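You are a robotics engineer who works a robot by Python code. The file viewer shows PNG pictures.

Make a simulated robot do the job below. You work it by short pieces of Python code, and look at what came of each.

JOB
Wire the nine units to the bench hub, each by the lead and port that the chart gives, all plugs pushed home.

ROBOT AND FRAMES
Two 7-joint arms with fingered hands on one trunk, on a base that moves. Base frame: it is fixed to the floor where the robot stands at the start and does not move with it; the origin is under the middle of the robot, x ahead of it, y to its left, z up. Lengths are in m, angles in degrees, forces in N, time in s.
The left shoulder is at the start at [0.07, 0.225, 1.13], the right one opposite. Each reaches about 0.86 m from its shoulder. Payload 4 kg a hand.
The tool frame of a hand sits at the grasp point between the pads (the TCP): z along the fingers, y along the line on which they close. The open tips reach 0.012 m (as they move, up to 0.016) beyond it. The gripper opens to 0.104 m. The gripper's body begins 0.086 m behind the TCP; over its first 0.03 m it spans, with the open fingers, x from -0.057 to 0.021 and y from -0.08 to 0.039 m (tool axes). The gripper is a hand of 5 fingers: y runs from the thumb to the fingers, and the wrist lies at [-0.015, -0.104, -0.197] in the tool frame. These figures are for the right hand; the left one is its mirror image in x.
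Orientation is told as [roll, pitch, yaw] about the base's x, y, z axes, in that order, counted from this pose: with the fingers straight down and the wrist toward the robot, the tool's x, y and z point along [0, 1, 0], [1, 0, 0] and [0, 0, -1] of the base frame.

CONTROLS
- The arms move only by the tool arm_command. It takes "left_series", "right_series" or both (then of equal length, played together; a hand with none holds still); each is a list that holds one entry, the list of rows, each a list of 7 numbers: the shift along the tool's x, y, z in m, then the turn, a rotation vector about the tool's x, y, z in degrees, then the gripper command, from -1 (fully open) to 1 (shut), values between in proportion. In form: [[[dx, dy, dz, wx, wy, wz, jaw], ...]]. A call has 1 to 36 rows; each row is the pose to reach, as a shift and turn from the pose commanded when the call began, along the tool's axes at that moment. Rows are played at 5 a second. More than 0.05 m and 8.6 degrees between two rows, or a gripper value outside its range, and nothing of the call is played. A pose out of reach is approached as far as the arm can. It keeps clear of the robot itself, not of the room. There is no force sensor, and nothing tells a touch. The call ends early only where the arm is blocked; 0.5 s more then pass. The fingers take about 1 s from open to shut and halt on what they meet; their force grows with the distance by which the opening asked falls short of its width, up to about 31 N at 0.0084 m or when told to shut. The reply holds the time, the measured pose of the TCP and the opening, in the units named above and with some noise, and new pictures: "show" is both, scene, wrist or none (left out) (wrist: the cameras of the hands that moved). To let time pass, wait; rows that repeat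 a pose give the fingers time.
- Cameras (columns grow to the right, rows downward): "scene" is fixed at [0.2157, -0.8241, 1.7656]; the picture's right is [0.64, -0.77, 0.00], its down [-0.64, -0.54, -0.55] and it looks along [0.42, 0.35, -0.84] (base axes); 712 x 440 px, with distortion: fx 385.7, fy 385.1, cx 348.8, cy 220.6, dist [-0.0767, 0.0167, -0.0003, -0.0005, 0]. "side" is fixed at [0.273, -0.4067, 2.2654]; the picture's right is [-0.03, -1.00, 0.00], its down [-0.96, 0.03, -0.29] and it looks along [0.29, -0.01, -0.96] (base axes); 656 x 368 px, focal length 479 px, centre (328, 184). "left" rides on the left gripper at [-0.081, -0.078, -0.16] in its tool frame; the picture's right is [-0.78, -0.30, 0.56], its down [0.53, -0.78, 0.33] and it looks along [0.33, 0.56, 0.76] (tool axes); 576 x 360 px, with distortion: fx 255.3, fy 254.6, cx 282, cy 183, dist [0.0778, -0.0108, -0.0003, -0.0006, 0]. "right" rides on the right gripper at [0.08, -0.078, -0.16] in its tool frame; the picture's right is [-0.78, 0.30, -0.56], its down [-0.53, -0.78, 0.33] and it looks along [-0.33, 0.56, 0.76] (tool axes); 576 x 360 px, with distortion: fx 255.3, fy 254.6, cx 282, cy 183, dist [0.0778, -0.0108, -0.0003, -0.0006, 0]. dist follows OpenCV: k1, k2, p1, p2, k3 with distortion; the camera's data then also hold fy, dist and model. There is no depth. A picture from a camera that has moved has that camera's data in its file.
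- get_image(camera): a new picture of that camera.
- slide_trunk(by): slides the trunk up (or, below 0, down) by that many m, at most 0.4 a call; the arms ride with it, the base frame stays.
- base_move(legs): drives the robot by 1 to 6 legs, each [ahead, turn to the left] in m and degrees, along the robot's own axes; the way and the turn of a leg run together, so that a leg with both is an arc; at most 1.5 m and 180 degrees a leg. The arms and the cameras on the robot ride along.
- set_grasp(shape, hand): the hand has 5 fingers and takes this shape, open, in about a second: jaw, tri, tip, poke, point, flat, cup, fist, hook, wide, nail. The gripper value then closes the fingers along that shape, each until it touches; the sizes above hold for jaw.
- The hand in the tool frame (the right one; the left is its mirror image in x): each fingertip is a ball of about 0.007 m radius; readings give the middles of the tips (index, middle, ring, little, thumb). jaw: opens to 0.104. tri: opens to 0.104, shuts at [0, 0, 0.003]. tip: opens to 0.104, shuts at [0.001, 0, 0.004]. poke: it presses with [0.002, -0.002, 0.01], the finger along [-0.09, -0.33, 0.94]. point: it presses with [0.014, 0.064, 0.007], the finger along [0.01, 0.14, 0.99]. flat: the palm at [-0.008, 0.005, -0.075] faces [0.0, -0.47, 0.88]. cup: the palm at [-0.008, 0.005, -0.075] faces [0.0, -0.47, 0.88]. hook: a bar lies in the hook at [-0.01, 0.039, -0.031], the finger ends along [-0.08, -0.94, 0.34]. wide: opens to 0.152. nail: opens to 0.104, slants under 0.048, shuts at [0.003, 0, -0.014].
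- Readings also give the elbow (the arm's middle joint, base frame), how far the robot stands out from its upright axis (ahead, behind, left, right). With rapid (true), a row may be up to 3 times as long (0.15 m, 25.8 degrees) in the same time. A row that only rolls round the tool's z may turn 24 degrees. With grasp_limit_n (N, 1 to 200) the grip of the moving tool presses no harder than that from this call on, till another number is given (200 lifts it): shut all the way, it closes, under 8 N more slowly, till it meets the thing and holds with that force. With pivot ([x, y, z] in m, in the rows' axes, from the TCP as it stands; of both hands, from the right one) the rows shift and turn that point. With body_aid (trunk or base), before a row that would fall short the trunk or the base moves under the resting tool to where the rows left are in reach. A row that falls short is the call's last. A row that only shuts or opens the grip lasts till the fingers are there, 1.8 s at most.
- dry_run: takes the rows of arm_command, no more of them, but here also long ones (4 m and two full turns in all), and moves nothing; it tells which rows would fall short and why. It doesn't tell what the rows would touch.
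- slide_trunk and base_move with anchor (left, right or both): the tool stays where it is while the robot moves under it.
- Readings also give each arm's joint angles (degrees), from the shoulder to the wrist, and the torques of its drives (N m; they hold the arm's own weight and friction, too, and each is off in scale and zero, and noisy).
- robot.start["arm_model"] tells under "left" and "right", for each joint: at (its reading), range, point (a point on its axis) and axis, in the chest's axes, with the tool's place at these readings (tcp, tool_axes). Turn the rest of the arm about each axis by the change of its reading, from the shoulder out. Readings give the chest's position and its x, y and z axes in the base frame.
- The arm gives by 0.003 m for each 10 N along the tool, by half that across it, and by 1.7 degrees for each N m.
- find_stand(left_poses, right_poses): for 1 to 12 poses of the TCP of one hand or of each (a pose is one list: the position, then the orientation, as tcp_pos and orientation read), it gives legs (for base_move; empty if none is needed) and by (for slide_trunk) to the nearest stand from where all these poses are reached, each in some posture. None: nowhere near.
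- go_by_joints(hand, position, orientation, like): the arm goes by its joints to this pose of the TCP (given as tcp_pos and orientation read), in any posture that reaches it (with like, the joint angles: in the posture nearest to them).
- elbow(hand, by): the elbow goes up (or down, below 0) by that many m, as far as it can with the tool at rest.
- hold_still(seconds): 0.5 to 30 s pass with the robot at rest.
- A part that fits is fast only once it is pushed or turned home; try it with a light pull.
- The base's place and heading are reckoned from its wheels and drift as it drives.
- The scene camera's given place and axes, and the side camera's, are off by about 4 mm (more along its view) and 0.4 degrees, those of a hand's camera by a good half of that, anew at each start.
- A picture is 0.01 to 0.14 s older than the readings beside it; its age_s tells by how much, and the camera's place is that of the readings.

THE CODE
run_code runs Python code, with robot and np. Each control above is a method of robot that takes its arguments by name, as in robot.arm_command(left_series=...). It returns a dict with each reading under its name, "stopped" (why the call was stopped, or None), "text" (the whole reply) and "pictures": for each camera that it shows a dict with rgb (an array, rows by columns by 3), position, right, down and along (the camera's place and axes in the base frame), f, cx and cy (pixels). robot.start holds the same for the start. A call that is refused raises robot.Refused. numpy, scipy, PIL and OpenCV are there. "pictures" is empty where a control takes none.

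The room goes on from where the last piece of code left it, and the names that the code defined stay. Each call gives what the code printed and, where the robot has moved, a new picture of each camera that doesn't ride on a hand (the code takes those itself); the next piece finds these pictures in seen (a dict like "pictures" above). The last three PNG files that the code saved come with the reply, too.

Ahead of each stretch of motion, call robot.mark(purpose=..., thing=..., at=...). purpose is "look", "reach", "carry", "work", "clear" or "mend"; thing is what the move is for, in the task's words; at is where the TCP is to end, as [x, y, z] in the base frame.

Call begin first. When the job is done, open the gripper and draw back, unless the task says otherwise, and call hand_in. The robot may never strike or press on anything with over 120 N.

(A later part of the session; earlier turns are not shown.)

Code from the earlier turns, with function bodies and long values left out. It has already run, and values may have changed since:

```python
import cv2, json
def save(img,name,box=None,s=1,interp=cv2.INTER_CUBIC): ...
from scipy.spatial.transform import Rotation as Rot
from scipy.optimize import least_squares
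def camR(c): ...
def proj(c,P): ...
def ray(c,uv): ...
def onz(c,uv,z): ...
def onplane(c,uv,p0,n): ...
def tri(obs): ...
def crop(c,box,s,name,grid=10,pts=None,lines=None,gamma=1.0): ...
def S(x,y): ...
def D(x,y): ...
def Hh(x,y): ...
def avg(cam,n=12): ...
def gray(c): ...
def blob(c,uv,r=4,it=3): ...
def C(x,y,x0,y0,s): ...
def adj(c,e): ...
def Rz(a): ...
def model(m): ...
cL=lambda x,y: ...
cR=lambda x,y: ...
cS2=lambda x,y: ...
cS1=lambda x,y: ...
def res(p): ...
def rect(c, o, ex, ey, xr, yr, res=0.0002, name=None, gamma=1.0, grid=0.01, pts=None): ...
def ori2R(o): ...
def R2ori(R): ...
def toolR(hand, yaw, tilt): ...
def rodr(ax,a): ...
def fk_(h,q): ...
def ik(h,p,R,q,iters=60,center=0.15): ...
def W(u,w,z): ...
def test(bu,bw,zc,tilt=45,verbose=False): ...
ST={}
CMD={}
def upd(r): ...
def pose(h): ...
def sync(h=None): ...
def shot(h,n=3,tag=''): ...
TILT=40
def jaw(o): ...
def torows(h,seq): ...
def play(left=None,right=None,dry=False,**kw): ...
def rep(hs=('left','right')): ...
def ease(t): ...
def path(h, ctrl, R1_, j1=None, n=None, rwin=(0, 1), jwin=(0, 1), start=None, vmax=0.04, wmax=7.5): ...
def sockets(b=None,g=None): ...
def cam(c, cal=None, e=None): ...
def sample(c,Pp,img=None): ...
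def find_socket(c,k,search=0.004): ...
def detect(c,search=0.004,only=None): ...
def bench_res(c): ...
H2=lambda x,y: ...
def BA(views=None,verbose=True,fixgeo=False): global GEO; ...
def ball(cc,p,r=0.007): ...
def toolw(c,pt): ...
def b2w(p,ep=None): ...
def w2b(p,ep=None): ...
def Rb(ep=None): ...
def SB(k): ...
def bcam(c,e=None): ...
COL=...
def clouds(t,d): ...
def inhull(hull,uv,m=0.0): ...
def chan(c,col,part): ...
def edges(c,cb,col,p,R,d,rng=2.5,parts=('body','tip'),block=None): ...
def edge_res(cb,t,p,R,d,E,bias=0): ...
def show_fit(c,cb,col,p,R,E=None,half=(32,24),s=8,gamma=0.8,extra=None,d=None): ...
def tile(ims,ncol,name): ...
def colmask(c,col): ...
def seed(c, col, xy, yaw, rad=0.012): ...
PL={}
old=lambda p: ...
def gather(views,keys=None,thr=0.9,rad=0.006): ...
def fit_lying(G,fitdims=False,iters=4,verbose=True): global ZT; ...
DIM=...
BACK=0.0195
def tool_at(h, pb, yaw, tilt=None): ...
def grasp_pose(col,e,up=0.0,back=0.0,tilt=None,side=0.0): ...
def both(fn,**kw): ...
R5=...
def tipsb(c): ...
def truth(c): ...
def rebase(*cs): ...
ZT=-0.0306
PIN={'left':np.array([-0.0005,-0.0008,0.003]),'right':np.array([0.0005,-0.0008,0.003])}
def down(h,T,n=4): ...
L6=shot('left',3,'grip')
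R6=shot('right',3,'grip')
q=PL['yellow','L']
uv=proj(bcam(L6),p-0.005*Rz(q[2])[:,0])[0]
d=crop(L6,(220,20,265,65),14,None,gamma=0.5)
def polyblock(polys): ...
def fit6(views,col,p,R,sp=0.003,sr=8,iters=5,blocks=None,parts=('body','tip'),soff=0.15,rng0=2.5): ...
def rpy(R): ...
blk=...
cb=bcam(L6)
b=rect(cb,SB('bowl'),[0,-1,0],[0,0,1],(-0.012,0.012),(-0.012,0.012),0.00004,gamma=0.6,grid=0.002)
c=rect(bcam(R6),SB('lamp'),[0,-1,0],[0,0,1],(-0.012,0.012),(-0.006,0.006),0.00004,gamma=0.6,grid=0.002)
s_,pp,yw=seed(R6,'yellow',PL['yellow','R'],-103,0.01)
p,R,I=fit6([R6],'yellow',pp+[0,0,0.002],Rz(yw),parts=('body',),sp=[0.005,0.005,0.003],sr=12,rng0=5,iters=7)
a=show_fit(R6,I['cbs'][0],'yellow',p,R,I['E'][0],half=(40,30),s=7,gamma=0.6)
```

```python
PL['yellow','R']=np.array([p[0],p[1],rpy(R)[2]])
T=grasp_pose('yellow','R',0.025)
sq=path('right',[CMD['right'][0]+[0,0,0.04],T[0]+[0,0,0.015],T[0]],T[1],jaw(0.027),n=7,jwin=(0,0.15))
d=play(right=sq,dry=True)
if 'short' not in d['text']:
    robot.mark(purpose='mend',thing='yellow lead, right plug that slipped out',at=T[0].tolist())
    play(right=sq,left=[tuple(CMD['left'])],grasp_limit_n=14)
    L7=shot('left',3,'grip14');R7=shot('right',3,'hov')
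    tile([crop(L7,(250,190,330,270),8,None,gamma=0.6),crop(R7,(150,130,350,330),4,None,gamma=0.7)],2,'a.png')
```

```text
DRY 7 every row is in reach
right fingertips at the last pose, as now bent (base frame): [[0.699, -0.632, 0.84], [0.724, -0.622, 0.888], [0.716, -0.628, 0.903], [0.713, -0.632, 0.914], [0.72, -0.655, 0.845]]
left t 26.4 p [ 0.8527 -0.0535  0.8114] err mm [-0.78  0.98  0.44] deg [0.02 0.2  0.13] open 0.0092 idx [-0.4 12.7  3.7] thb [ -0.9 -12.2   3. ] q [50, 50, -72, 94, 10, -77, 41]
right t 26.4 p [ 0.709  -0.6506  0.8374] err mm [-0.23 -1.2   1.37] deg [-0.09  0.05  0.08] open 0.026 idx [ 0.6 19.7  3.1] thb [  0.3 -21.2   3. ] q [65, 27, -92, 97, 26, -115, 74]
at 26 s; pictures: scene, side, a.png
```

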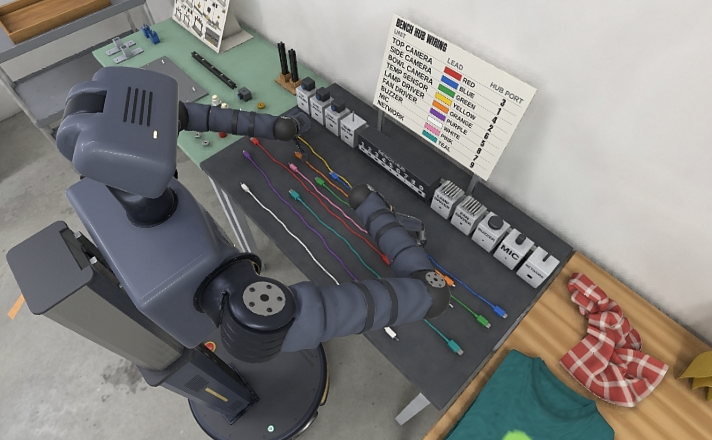

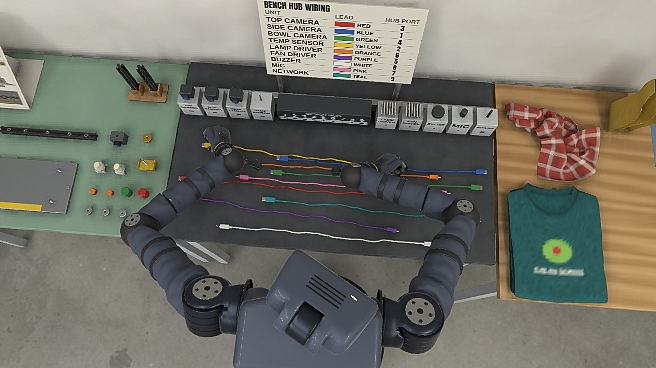

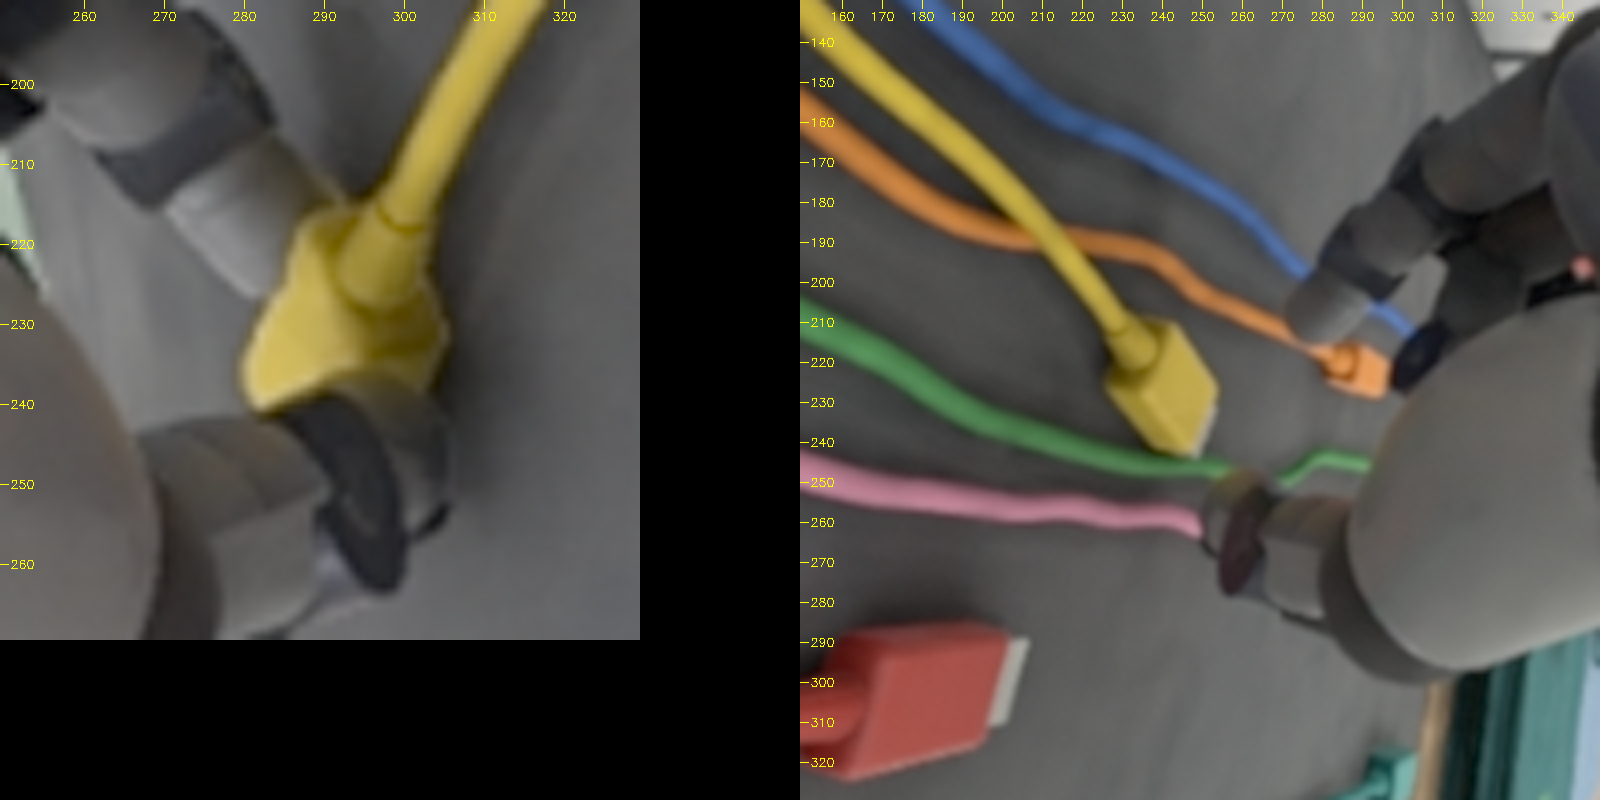

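```python
for c in (L7,R7): print(detect(c))
Ef=BA(verbose=False)
G=[(R7,'yellow','R',None),(R6,'yellow','R',None)]; ims,off=fit_lying(G); print(off)
def topview(c,col,e,opening=0.026,q=None,side=0.0,res=0.00015,z=None):
    q=PL[col,e] if q is None else q; R=Rz(q[2]); o=np.array([q[0],q[1],ZT+0.0022 if z is None else z])-R[:,0]*BACK
    im=rect(bcam(c),o,-R[:,1],R[:,0],(-0.045,0.045),(-0.035,0.04),res,gamma=0.7,grid=0.005)
    T=lambda a,b:(int((a+0.045)/res),int((0.04-b)/res)); d=DIM[COL[col]]
    cv2.rectangle(im,T(-d[1]/2,BACK),T(d[1]/2,BACK-d[0]),(0,255,255),1)
    for s in(-1,1): cv2.circle(im,T(s*(opening/2+0.007)-side,0),int(0.0072/res),(255,0,255),1)
    return im
tile([topview(R5,'yellow','R',q=np.array([-0.1014,-0.2751,-89])),topview(R7,'yellow','R')],2,'a.png')
print(np.round(np.array(tipsb(R7))*1000,1))
```

```text
{'side': array([232.4204, 131.9989]), 'bowl': array([242.0573,  43.4586])}
{'fan': array([316.7519,  59.197 ]), 'buzz': array([328.7607, 104.639 ]), 'mic': array([336.4862, 133.6509])}
('yellow', 'R') [-184.2 -265.8 -110.4] +- [0.1 0.2 0.2] 2
[[-0.4512 -0.6276]
 [-0.4769  0.319 ]]
[[-160.  -257.2    3. ]
 [-198.3 -242.7    3.1]]
at 26 s; pictures: a.png
```

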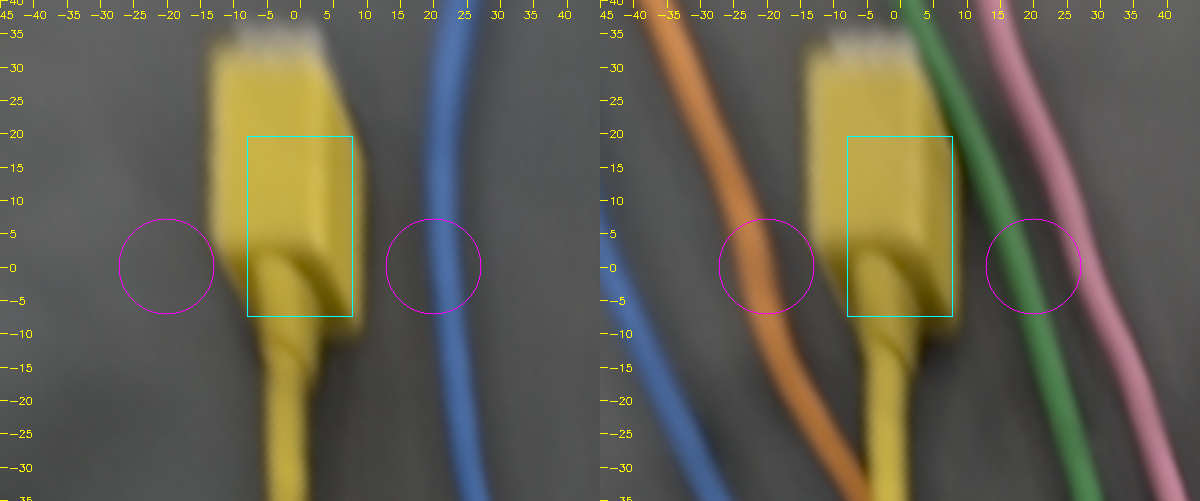

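```python
rebase(R7)
T1=grasp_pose('yellow','R',0.0008,back=0.015,side=-0.002); T=grasp_pose('yellow','R',0.0003)
sq=path('right',[T1[0]+[0,0,0.014],T1[0]],T1[1],jaw(0.012),n=5,jwin=(0,0.4))
sq+=[(T1[0],T1[1],jaw(0.019)),(T1[0],T1[1],jaw(0.025))]
sq+=path('right',[T[0]],T[1],jaw(0.025),n=3,start=sq[-1])
robot.mark(purpose='mend',thing='yellow lead, right plug that slipped out',at=T[0].tolist())
tq=np.array(ST['right_joint torques'])
play(right=sq); print(np.array(ST['right_joint torques'])-tq)
R8=shot('right',3,'open')
tile([crop(R8,(190,160,350,300),6,None,gamma=0.7,lines=[ball(cam(R8),toolw(R8,R8['tips'][i])) for i in(0,4)])],1,'a.png')
```

```text
right t 29.7 p [ 0.7122 -0.6474  0.8115] err mm [1.26 1.32 0.33] deg [-0.09  0.05 -0.41] open 0.0217 idx [ 1.3 14.6  2.6] thb [ -0.2 -13.7   2.3] q [63, 26, -94, 93, 25, -112, 75]
[-1.07  0.08 -0.95 -0.09  0.25  0.01  0.04]
at 30 s; pictures: scene, side, a.png
```

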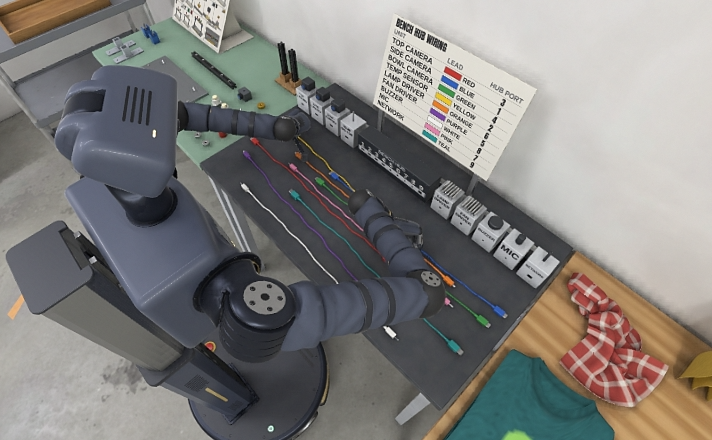

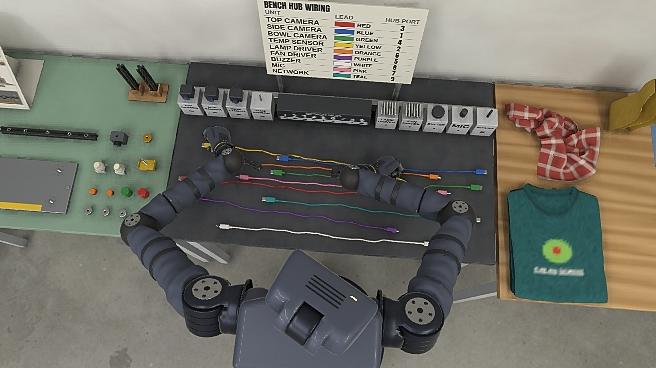

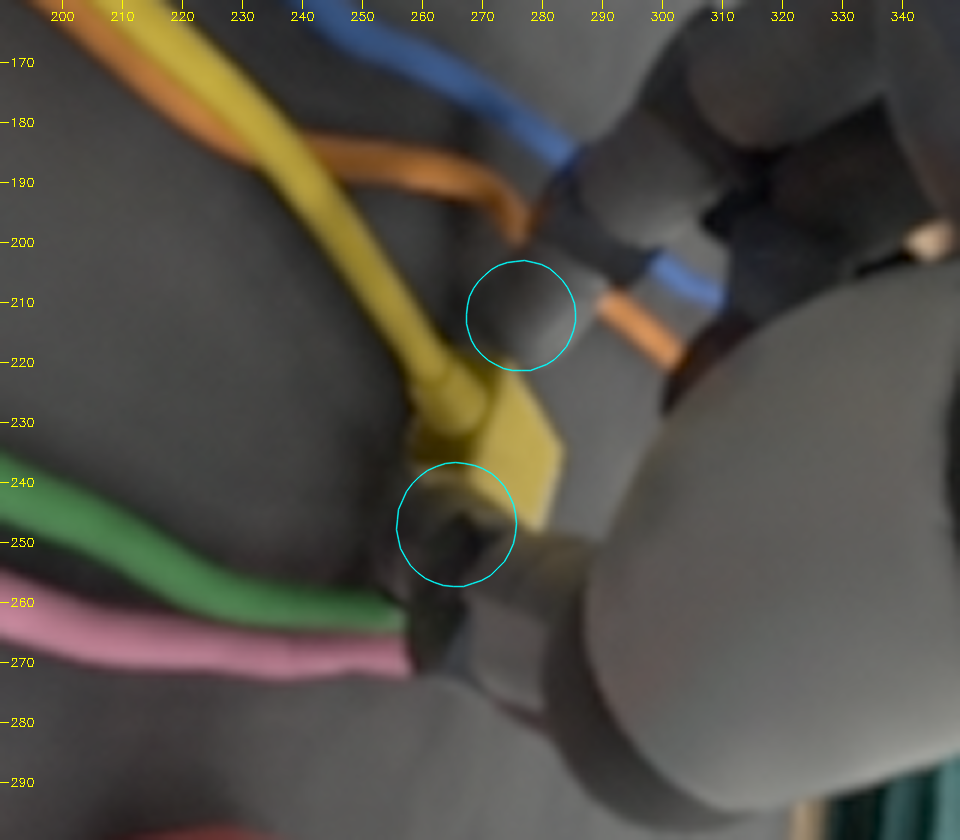

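```python
print(detect(R8)); Ef=BA(verbose=False)
q=PL['yellow','R']
blk=polyblock([[(255,238),(270,238),(280,247),(300,247),(300,270),(255,270)]])
p,R,I=fit6([R8],'yellow',[q[0],q[1],ZT+0.005],Rz(q[2]),blocks=[blk],parts=('body',),sp=[0.004,0.003,0.0004],sr=[1,1,6],rng0=3.5)
print(q,p*1000,rpy(R),I['stip']*1000,I['srot'],I['n'],I['rms'])
for t in tipsb(R8): print('tip in plug frame',np.round(R.T@(t-p)*1000,1))
tile([show_fit(R8,I['cbs'][0],'yellow',p,R,I['E'][0],half=(30,34),s=10,gamma=0.5)],1,'a.png')
```

```text
{'fan': array([342.1113,  60.5441]), 'buzz': array([348.6814, 106.6133])}
[  -0.1842   -0.2658 -110.4271] [-184.0117 -267.7455  -25.717 ] [   0.2    0.4 -106.9] [0.358  1.143  0.4535] [0.8828 0.6253 0.8366] [41] 0.22727743418656382
tip in plug frame [-22.7  15.4   2. ]
tip in plug frame [-23.8 -12.9   3.3]
at 30 s; pictures: a.png
```

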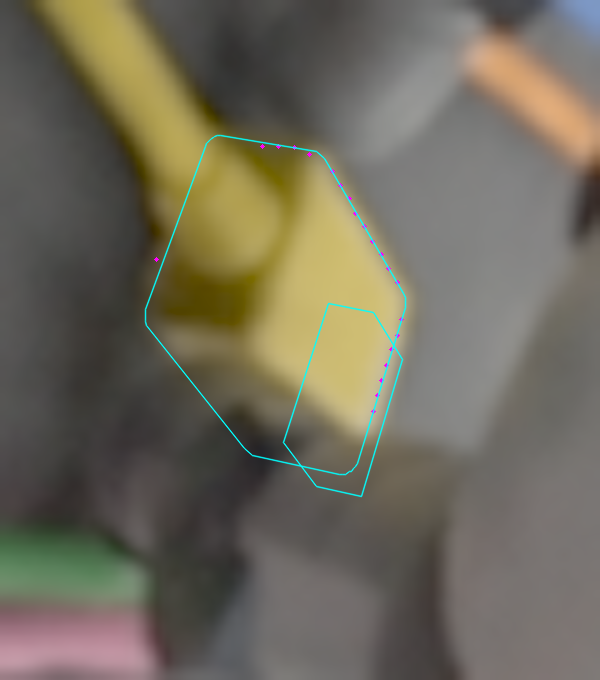

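```python
PL['yellow','R']=np.array([p[0],p[1],rpy(R)[2]]); rebase(R8); BACK=0.0185
T=grasp_pose('yellow','R',0.0)
sq=path('right',[T[0]],T[1],n=2)+[(T[0],T[1],1.0)]*2
robot.mark(purpose='reach',thing='yellow lead, right plug',at=T[0].tolist())
play(right=sq,grasp_limit_n=14)
R9=shot('right',3,'grip')
tile([crop(R9,(230,190,330,280),7,None,gamma=0.55)],1,'a.png')
```

```text
right t 31.9 p [ 0.7101 -0.6523  0.8115] err mm [ 0.11 -0.83  0.69] deg [-0.25 -0.33  0.25] open 0.0182 idx [ 1.3 14.6  2.6] thb [  0.1 -11.2   2.4] q [63, 28, -95, 96, 24, -110, 73]
at 32 s; pictures: scene, side, a.png
```

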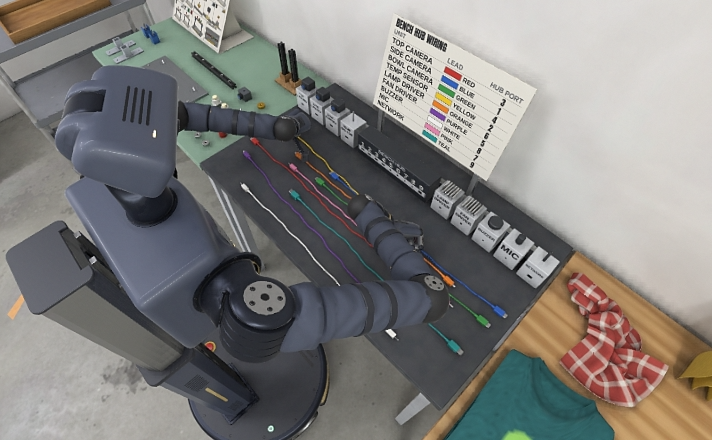

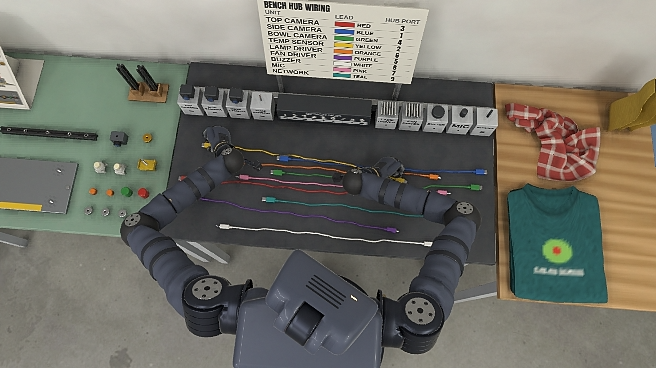

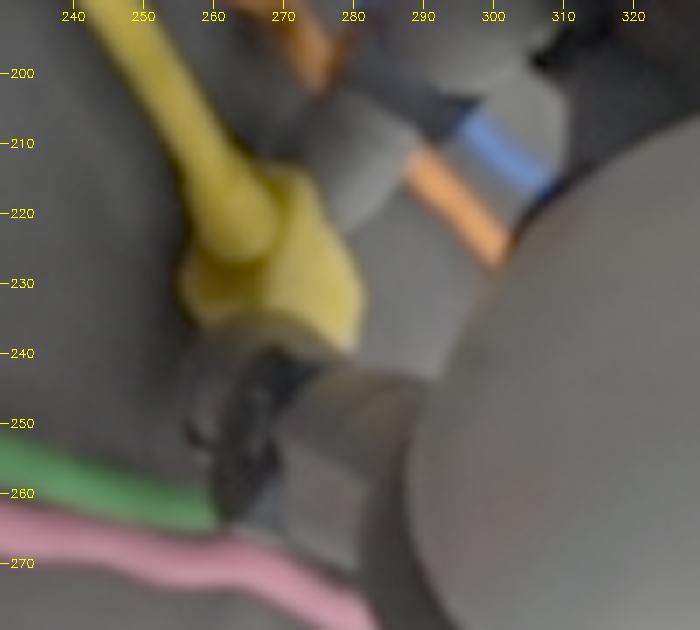

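```python
TL=tool_at('left',[-0.095,0.355,0.035],70); TR=tool_at('right',[-0.10,-0.20,0.035],-70)
T_={'left':TL,'right':TR}
sq=both(lambda h,n:path(h,[CMD[h][0]+[0,0,0.05],T_[h][0]],T_[h][1],n=n or 7,rwin=(0.2,1)))
robot.mark(purpose='carry',thing='yellow lead',at=b2w(SB('h2')-[0.036,0,0]).tolist())
play(**sq)
L10=shot('left',3,'lift');R10=shot('right',3,'lift')
tile([crop(c,(0,0,576,360),1.6,None,grid=0,gamma=0.7) for c in (L10,R10)],1,'a.png')
tile([crop(L10,(250,190,330,270),7,None,gamma=0.6),crop(R10,(230,190,310,270),7,None,gamma=0.6)],2,'b.png')
```

```text
left t 34.3 p [ 0.8606 -0.0613  0.8723] err mm [-2.22  1.99  2.49] deg [-0.04 -0.09  0.05] open 0.0092 idx [-0.4 12.7  3.7] thb [ -0.2 -12.1   2.9] q [53, 60, -71, 104, 17, -63, 26]
right t 34.3 p [ 0.7933 -0.6103  0.8686] err mm [ 0.27  0.13 -1.21] deg [ 0.12 -0.07  0.65] open 0.0125 idx [ 0.  14.4  3.6] thb [ -0.3 -12.2   2.4] q [74, 32, -98, 102, 20, -85, 48]
at 34 s; pictures: scene, side, a.png, b.png
```

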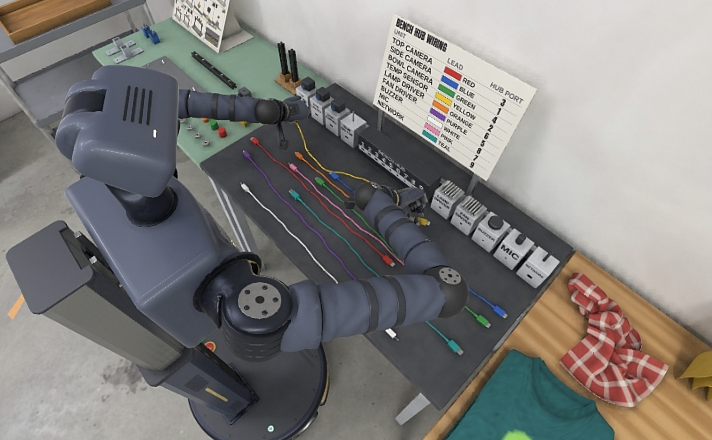

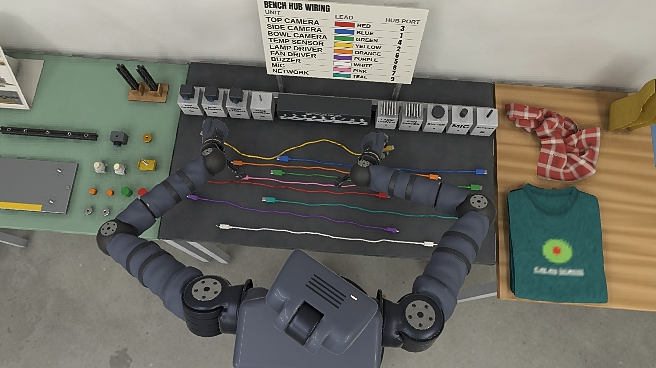

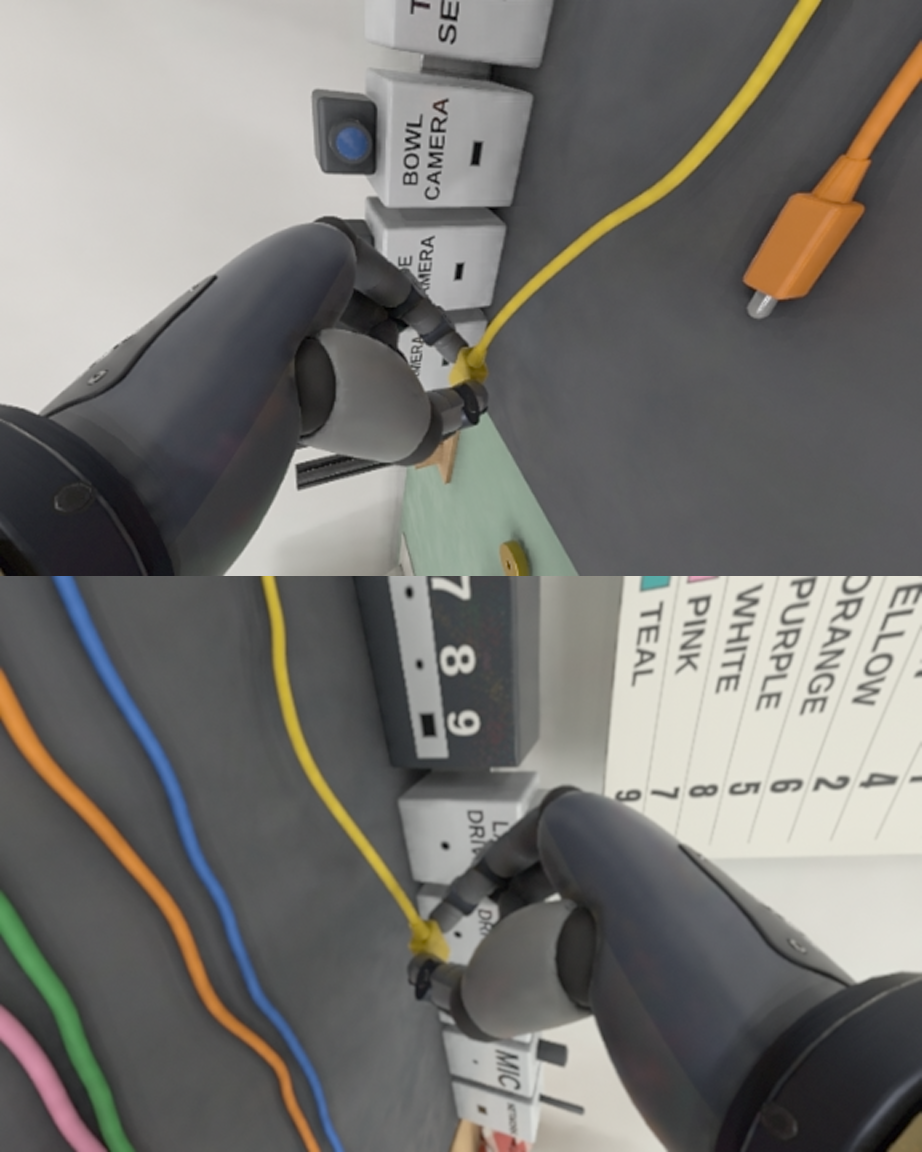

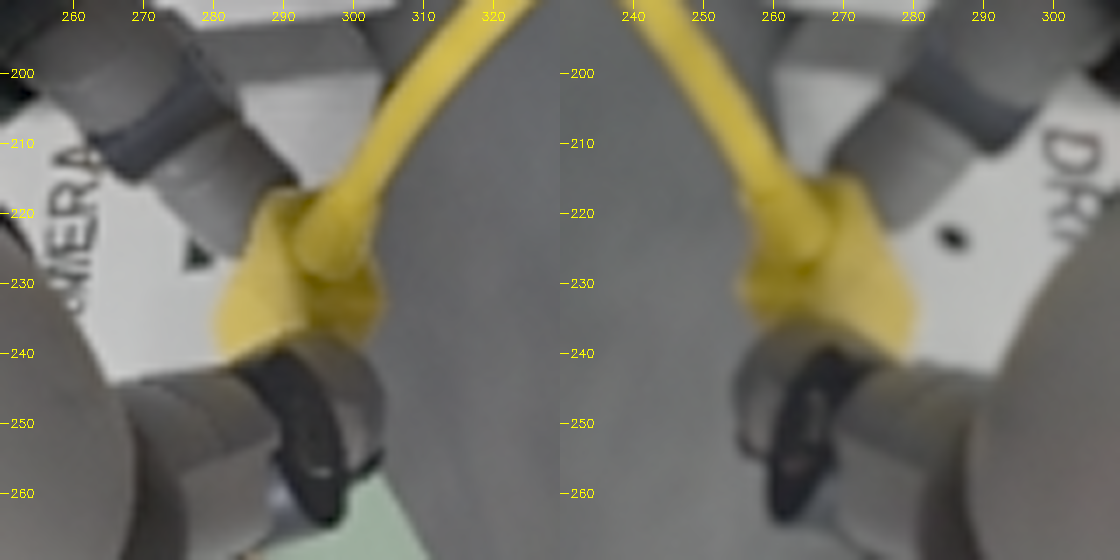

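```python
from scipy.interpolate import CubicSpline, PchipInterpolator
def bstate(h):
    p,R,j=CMD[h]; Rl=Rb().T@R; y=Rl[:,1]*(1 if h=='right' else -1); yaw=np.degrees(np.arctan2(-y[0],y[1])); tilt=np.degrees(np.arccos(np.clip(-Rl[2,2],-1,1)))
    return np.array([*w2b(p+R@PIN[h]),yaw,tilt])
def route(h,wps,j1=None,n=None,jwin=(0,1),vmax=0.04,wmax=7.8,Rend=None,pend=None,start=None):
    # waypoints: x,y,z of the pinch (bench frame), heading, lean; a smooth curve, slow at both ends
    keep=CMD[h]
    if start is not None: CMD[h]=list(start)
    s0=bstate(h); p0,R0_,j0=CMD[h]; CMD[h]=keep; j1=j0 if j1 is None else j1
    Wp=np.array([s0]+[list(w)+[TILT]*(5-len(w)) for w in wps]); dd=np.diff(Wp,axis=0)
    L=np.maximum(np.maximum(np.linalg.norm(dd[:,:3],axis=1)/vmax,np.hypot(dd[:,3],dd[:,4])/wmax),0.3); s=np.r_[0,np.cumsum(L)]/L.sum(); f=PchipInterpolator(s,Wp)
    pa,Ra=tool_at(h,s0[:3],s0[3],s0[4]); r0=Rot.from_matrix(R0_@Ra.T).as_rotvec()
    pb,Rb_=tool_at(h,Wp[-1,:3],Wp[-1,3],Wp[-1,4]); r1=Rot.from_matrix(Rend@Rb_.T).as_rotvec() if Rend is not None else np.zeros(3)
    def prof(t,a=0.22):
        v=1/(1-a)
        return v*t*t/(2*a) if t<a else (1-v*(1-t)**2/(2*a) if t>1-a else v*(t-a/2))
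    def at(t):
        u=prof(t); w=f(u); p,R=tool_at(h,w[:3],w[3],w[4]); R2=Rot.from_rotvec(r0*(1-u)+r1*u).as_matrix()@R
        return p+(R-R2)@PIN[h],R2,j0+(j1-j0)*np.clip((t-jwin[0])/(jwin[1]-jwin[0]),0,1)
    for m in range(n or 2,90):
        seq=[at((i+1)/m) for i in range(m)]; pr=[(p0,R0_,j0)]+seq
        if all(np.linalg.norm(a[0]-b[0])<=vmax*1.15 and np.degrees(Rot.from_matrix(a[1].T@b[1]).magnitude())<=8.4 for a,b in zip(pr[:-1],pr[1:])): return seq
for c in (L10,R10): print(detect(c))
Ef=BA(verbose=False); rebase(L10,R10); print(bstate('left'),bstate('right'))
s=SB('h2'); t=SB('temp')
WP={'right':[(-0.06,-0.15,0.07,-5),(-0.045,-0.03,0.07,35),(-0.048,0.07,0.04,25),(-0.040,s[1],0.002,0)],
    'left':[(-0.06,0.345,0.05,30),(-0.045,0.30,0.02,0)]}
sq=both(lambda h,n:route(h,WP[h],n=n))
d=play(**sq,dry=True)
if 'short' not in d['text']:
    robot.mark(purpose='carry',thing='yellow lead to hub port 2',at=sq['right'][-1][0].tolist())
    play(**sq)
    L11=shot('left',3,'so');R11=shot('right',3,'so')
    tile([crop(c,(0,0,576,360),2,None,grid=0,gamma=0.7) for c in (L11,R11)],1,'a.png')
```

```text
{'side': array([286.4709, 169.2571]), 'bowl': array([297.4061,  95.6646])}
{'h7': array([255.3004,   9.8373]), 'h8': array([261.7006,  54.8466]), 'h9': array([267.1394,  92.8268]), 'lamp': array([277.803 , 168.2022]), 'fan': array([285.6186, 223.6209]), 'mic': array([296.635 , 303.1871]), 'net': array([300.851 , 333.1482])}
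[-0.0967  0.3569  0.0377 70.0506 39.9843] [ -0.0992  -0.1999   0.0338 -69.3812  39.8754]
DRY 31 every row is in reach
left fingertips at the last pose, as now bent (base frame): [[0.906, -0.136, 0.851], [0.874, -0.117, 0.904], [0.883, -0.116, 0.921], [0.889, -0.116, 0.932], [0.908, -0.111, 0.852]]
right fingertips at the last pose, as now bent (base frame): [[0.889, -0.314, 0.834], [0.853, -0.326, 0.887], [0.861, -0.329, 0.903], [0.867, -0.33, 0.915], [0.886, -0.34, 0.834]]
left t 41.0 p [ 0.9065 -0.1215  0.8535] err mm [ 2.78  0.84 -0.88] deg [ 0.01  0.1  -0.19] open 0.0092 idx [-2.8 11.1  4.7] thb [ -2.5 -12.9   2.9] q [60, 58, -75, 74, 124, -38, -117]
right t 41.0 p [ 0.8847 -0.3261  0.8374] err mm [0.04 0.94 1.02] deg [-0.    0.    0.01] open 0.0121 idx [ 0.  14.4  3.6] thb [ -0.3 -12.2   2.4] q [90, -2, -130, 67, 29, -11, 32]
at 41 s; pictures: scene, side, a.png
```

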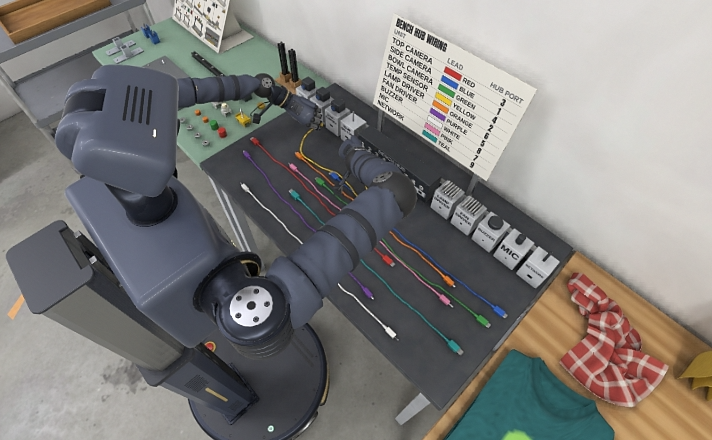

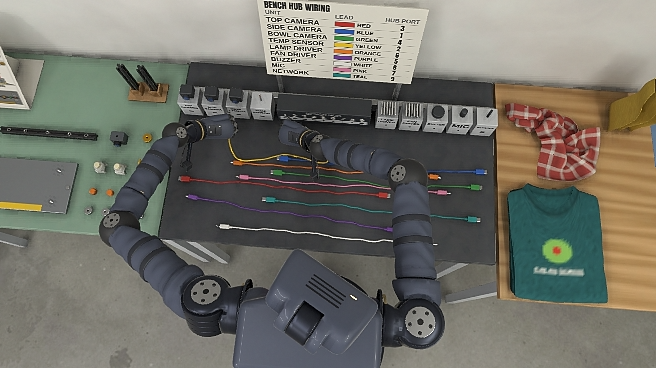

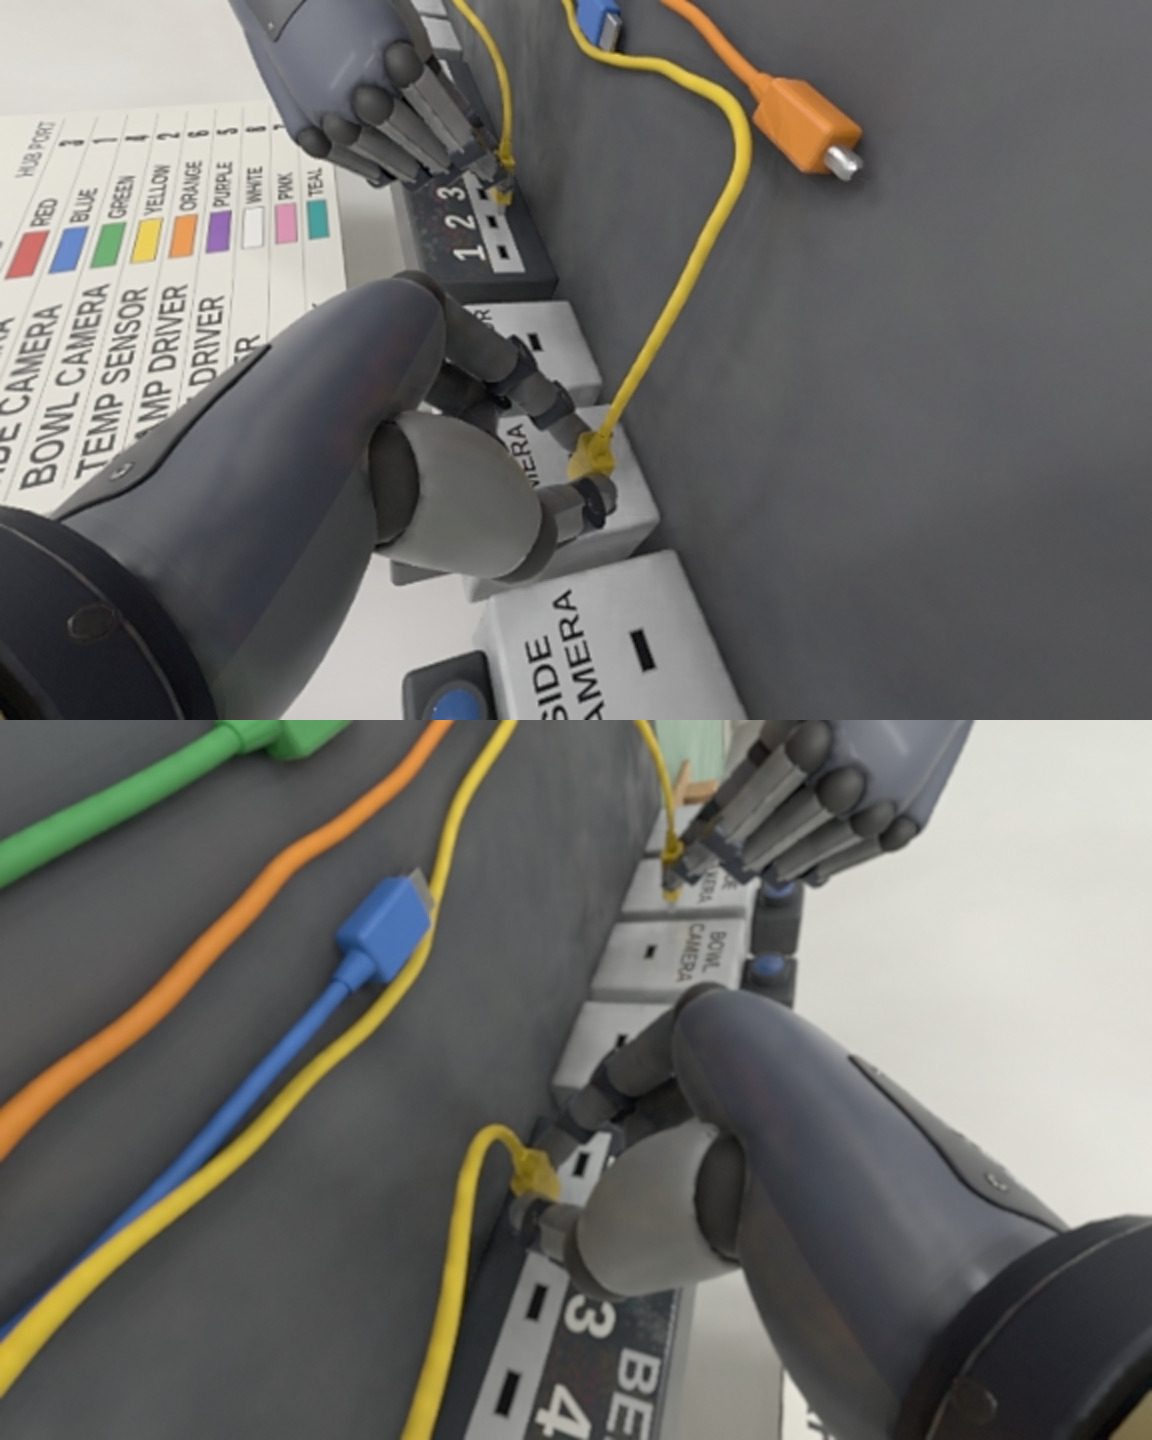

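```python
for c in (L11,R11): print(detect(c))
Ef=BA()
for c in (L11,R11): print(c['hand'],np.round(c['e']*1000,1),bench_res(c))
def expect(h,c=None):
    # plug pose (bench) if it sits in the pinch as it was picked
    p,R=truth(c); R=Rb().T@R; Rp=R@toolR(h,0,TILT).T
    return w2b(p)+R@PIN[h]+Rp@np.array([BACK,0,-0.0015]),Rp
pR,RR=expect('right',R11); pL,RL=expect('left',L11); print(pR,rpy(RR),pL,rpy(RL))
tile([show_fit(L11,bcam(L11),'yellow',pR,RR,half=(30,26),s=11,gamma=0.6),show_fit(R11,bcam(R11),'yellow',pR,RR,half=(30,26),s=11,gamma=0.6),
show_fit(R11,bcam(R11),'yellow',pL,RL,half=(30,26),s=11,gamma=0.6),show_fit(L11,bcam(L11),'yellow',pL,RL,half=(30,26),s=11,gamma=0.6)],2,'a.png')
```

```text
{'side': array([320.8318, 324.4985]), 'h1': array([251.0252, 125.5628]), 'h2': array([245.6427, 110.305 ])}
{'bowl': array([324.6128, 115.4215]), 'h1': array([290.0434, 221.7547]), 'h3': array([267.9921, 290.4722]), 'h4': array([253.4455, 336.0845])}
views 18 rms 0.63
left [-0.3   2.27  2.51  1.87  2.36 -1.64] +- [0.96 0.77 0.94 2.07 1.32 1.8 ]
right [-4.96  3.85  3.23  2.04 -3.58  0.62] +- [0.92 0.59 0.97 1.62 1.23 1.65]
geo [ 30.98  78.08 200.79 202.86  -0.06   0.05]
bench 0 [ 0.9191 -0.4071  0.8316 -6.1544] +- [0.0011 0.0009 0.0012 0.1235]
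bench 1 [ 0.9161 -0.425   0.8317 -6.7838] +- [0.0004 0.0005 0.0011 0.0772]
left [-0.2 -0.3 -0.1  0.3  0.2 -0.5] {'side': [0.01, 0.0], 'h1': [0.07, 0.02], 'h2': [-0.06, -0.01]}
right [ 0.1  0.   0.  -0.5  0.  -0.4] {'bowl': [0.03, 0.0], 'h1': [-0.02, 0.0], 'h3': [0.01, -0.0], 'h4': [-0.01, -0.0]}
[-0.0227  0.0938  0.0016] [-0.  -0.   0.1] [-0.0254  0.3007  0.0175] [ 0.   0.1 -0.1]
at 41 s; pictures: a.png
```

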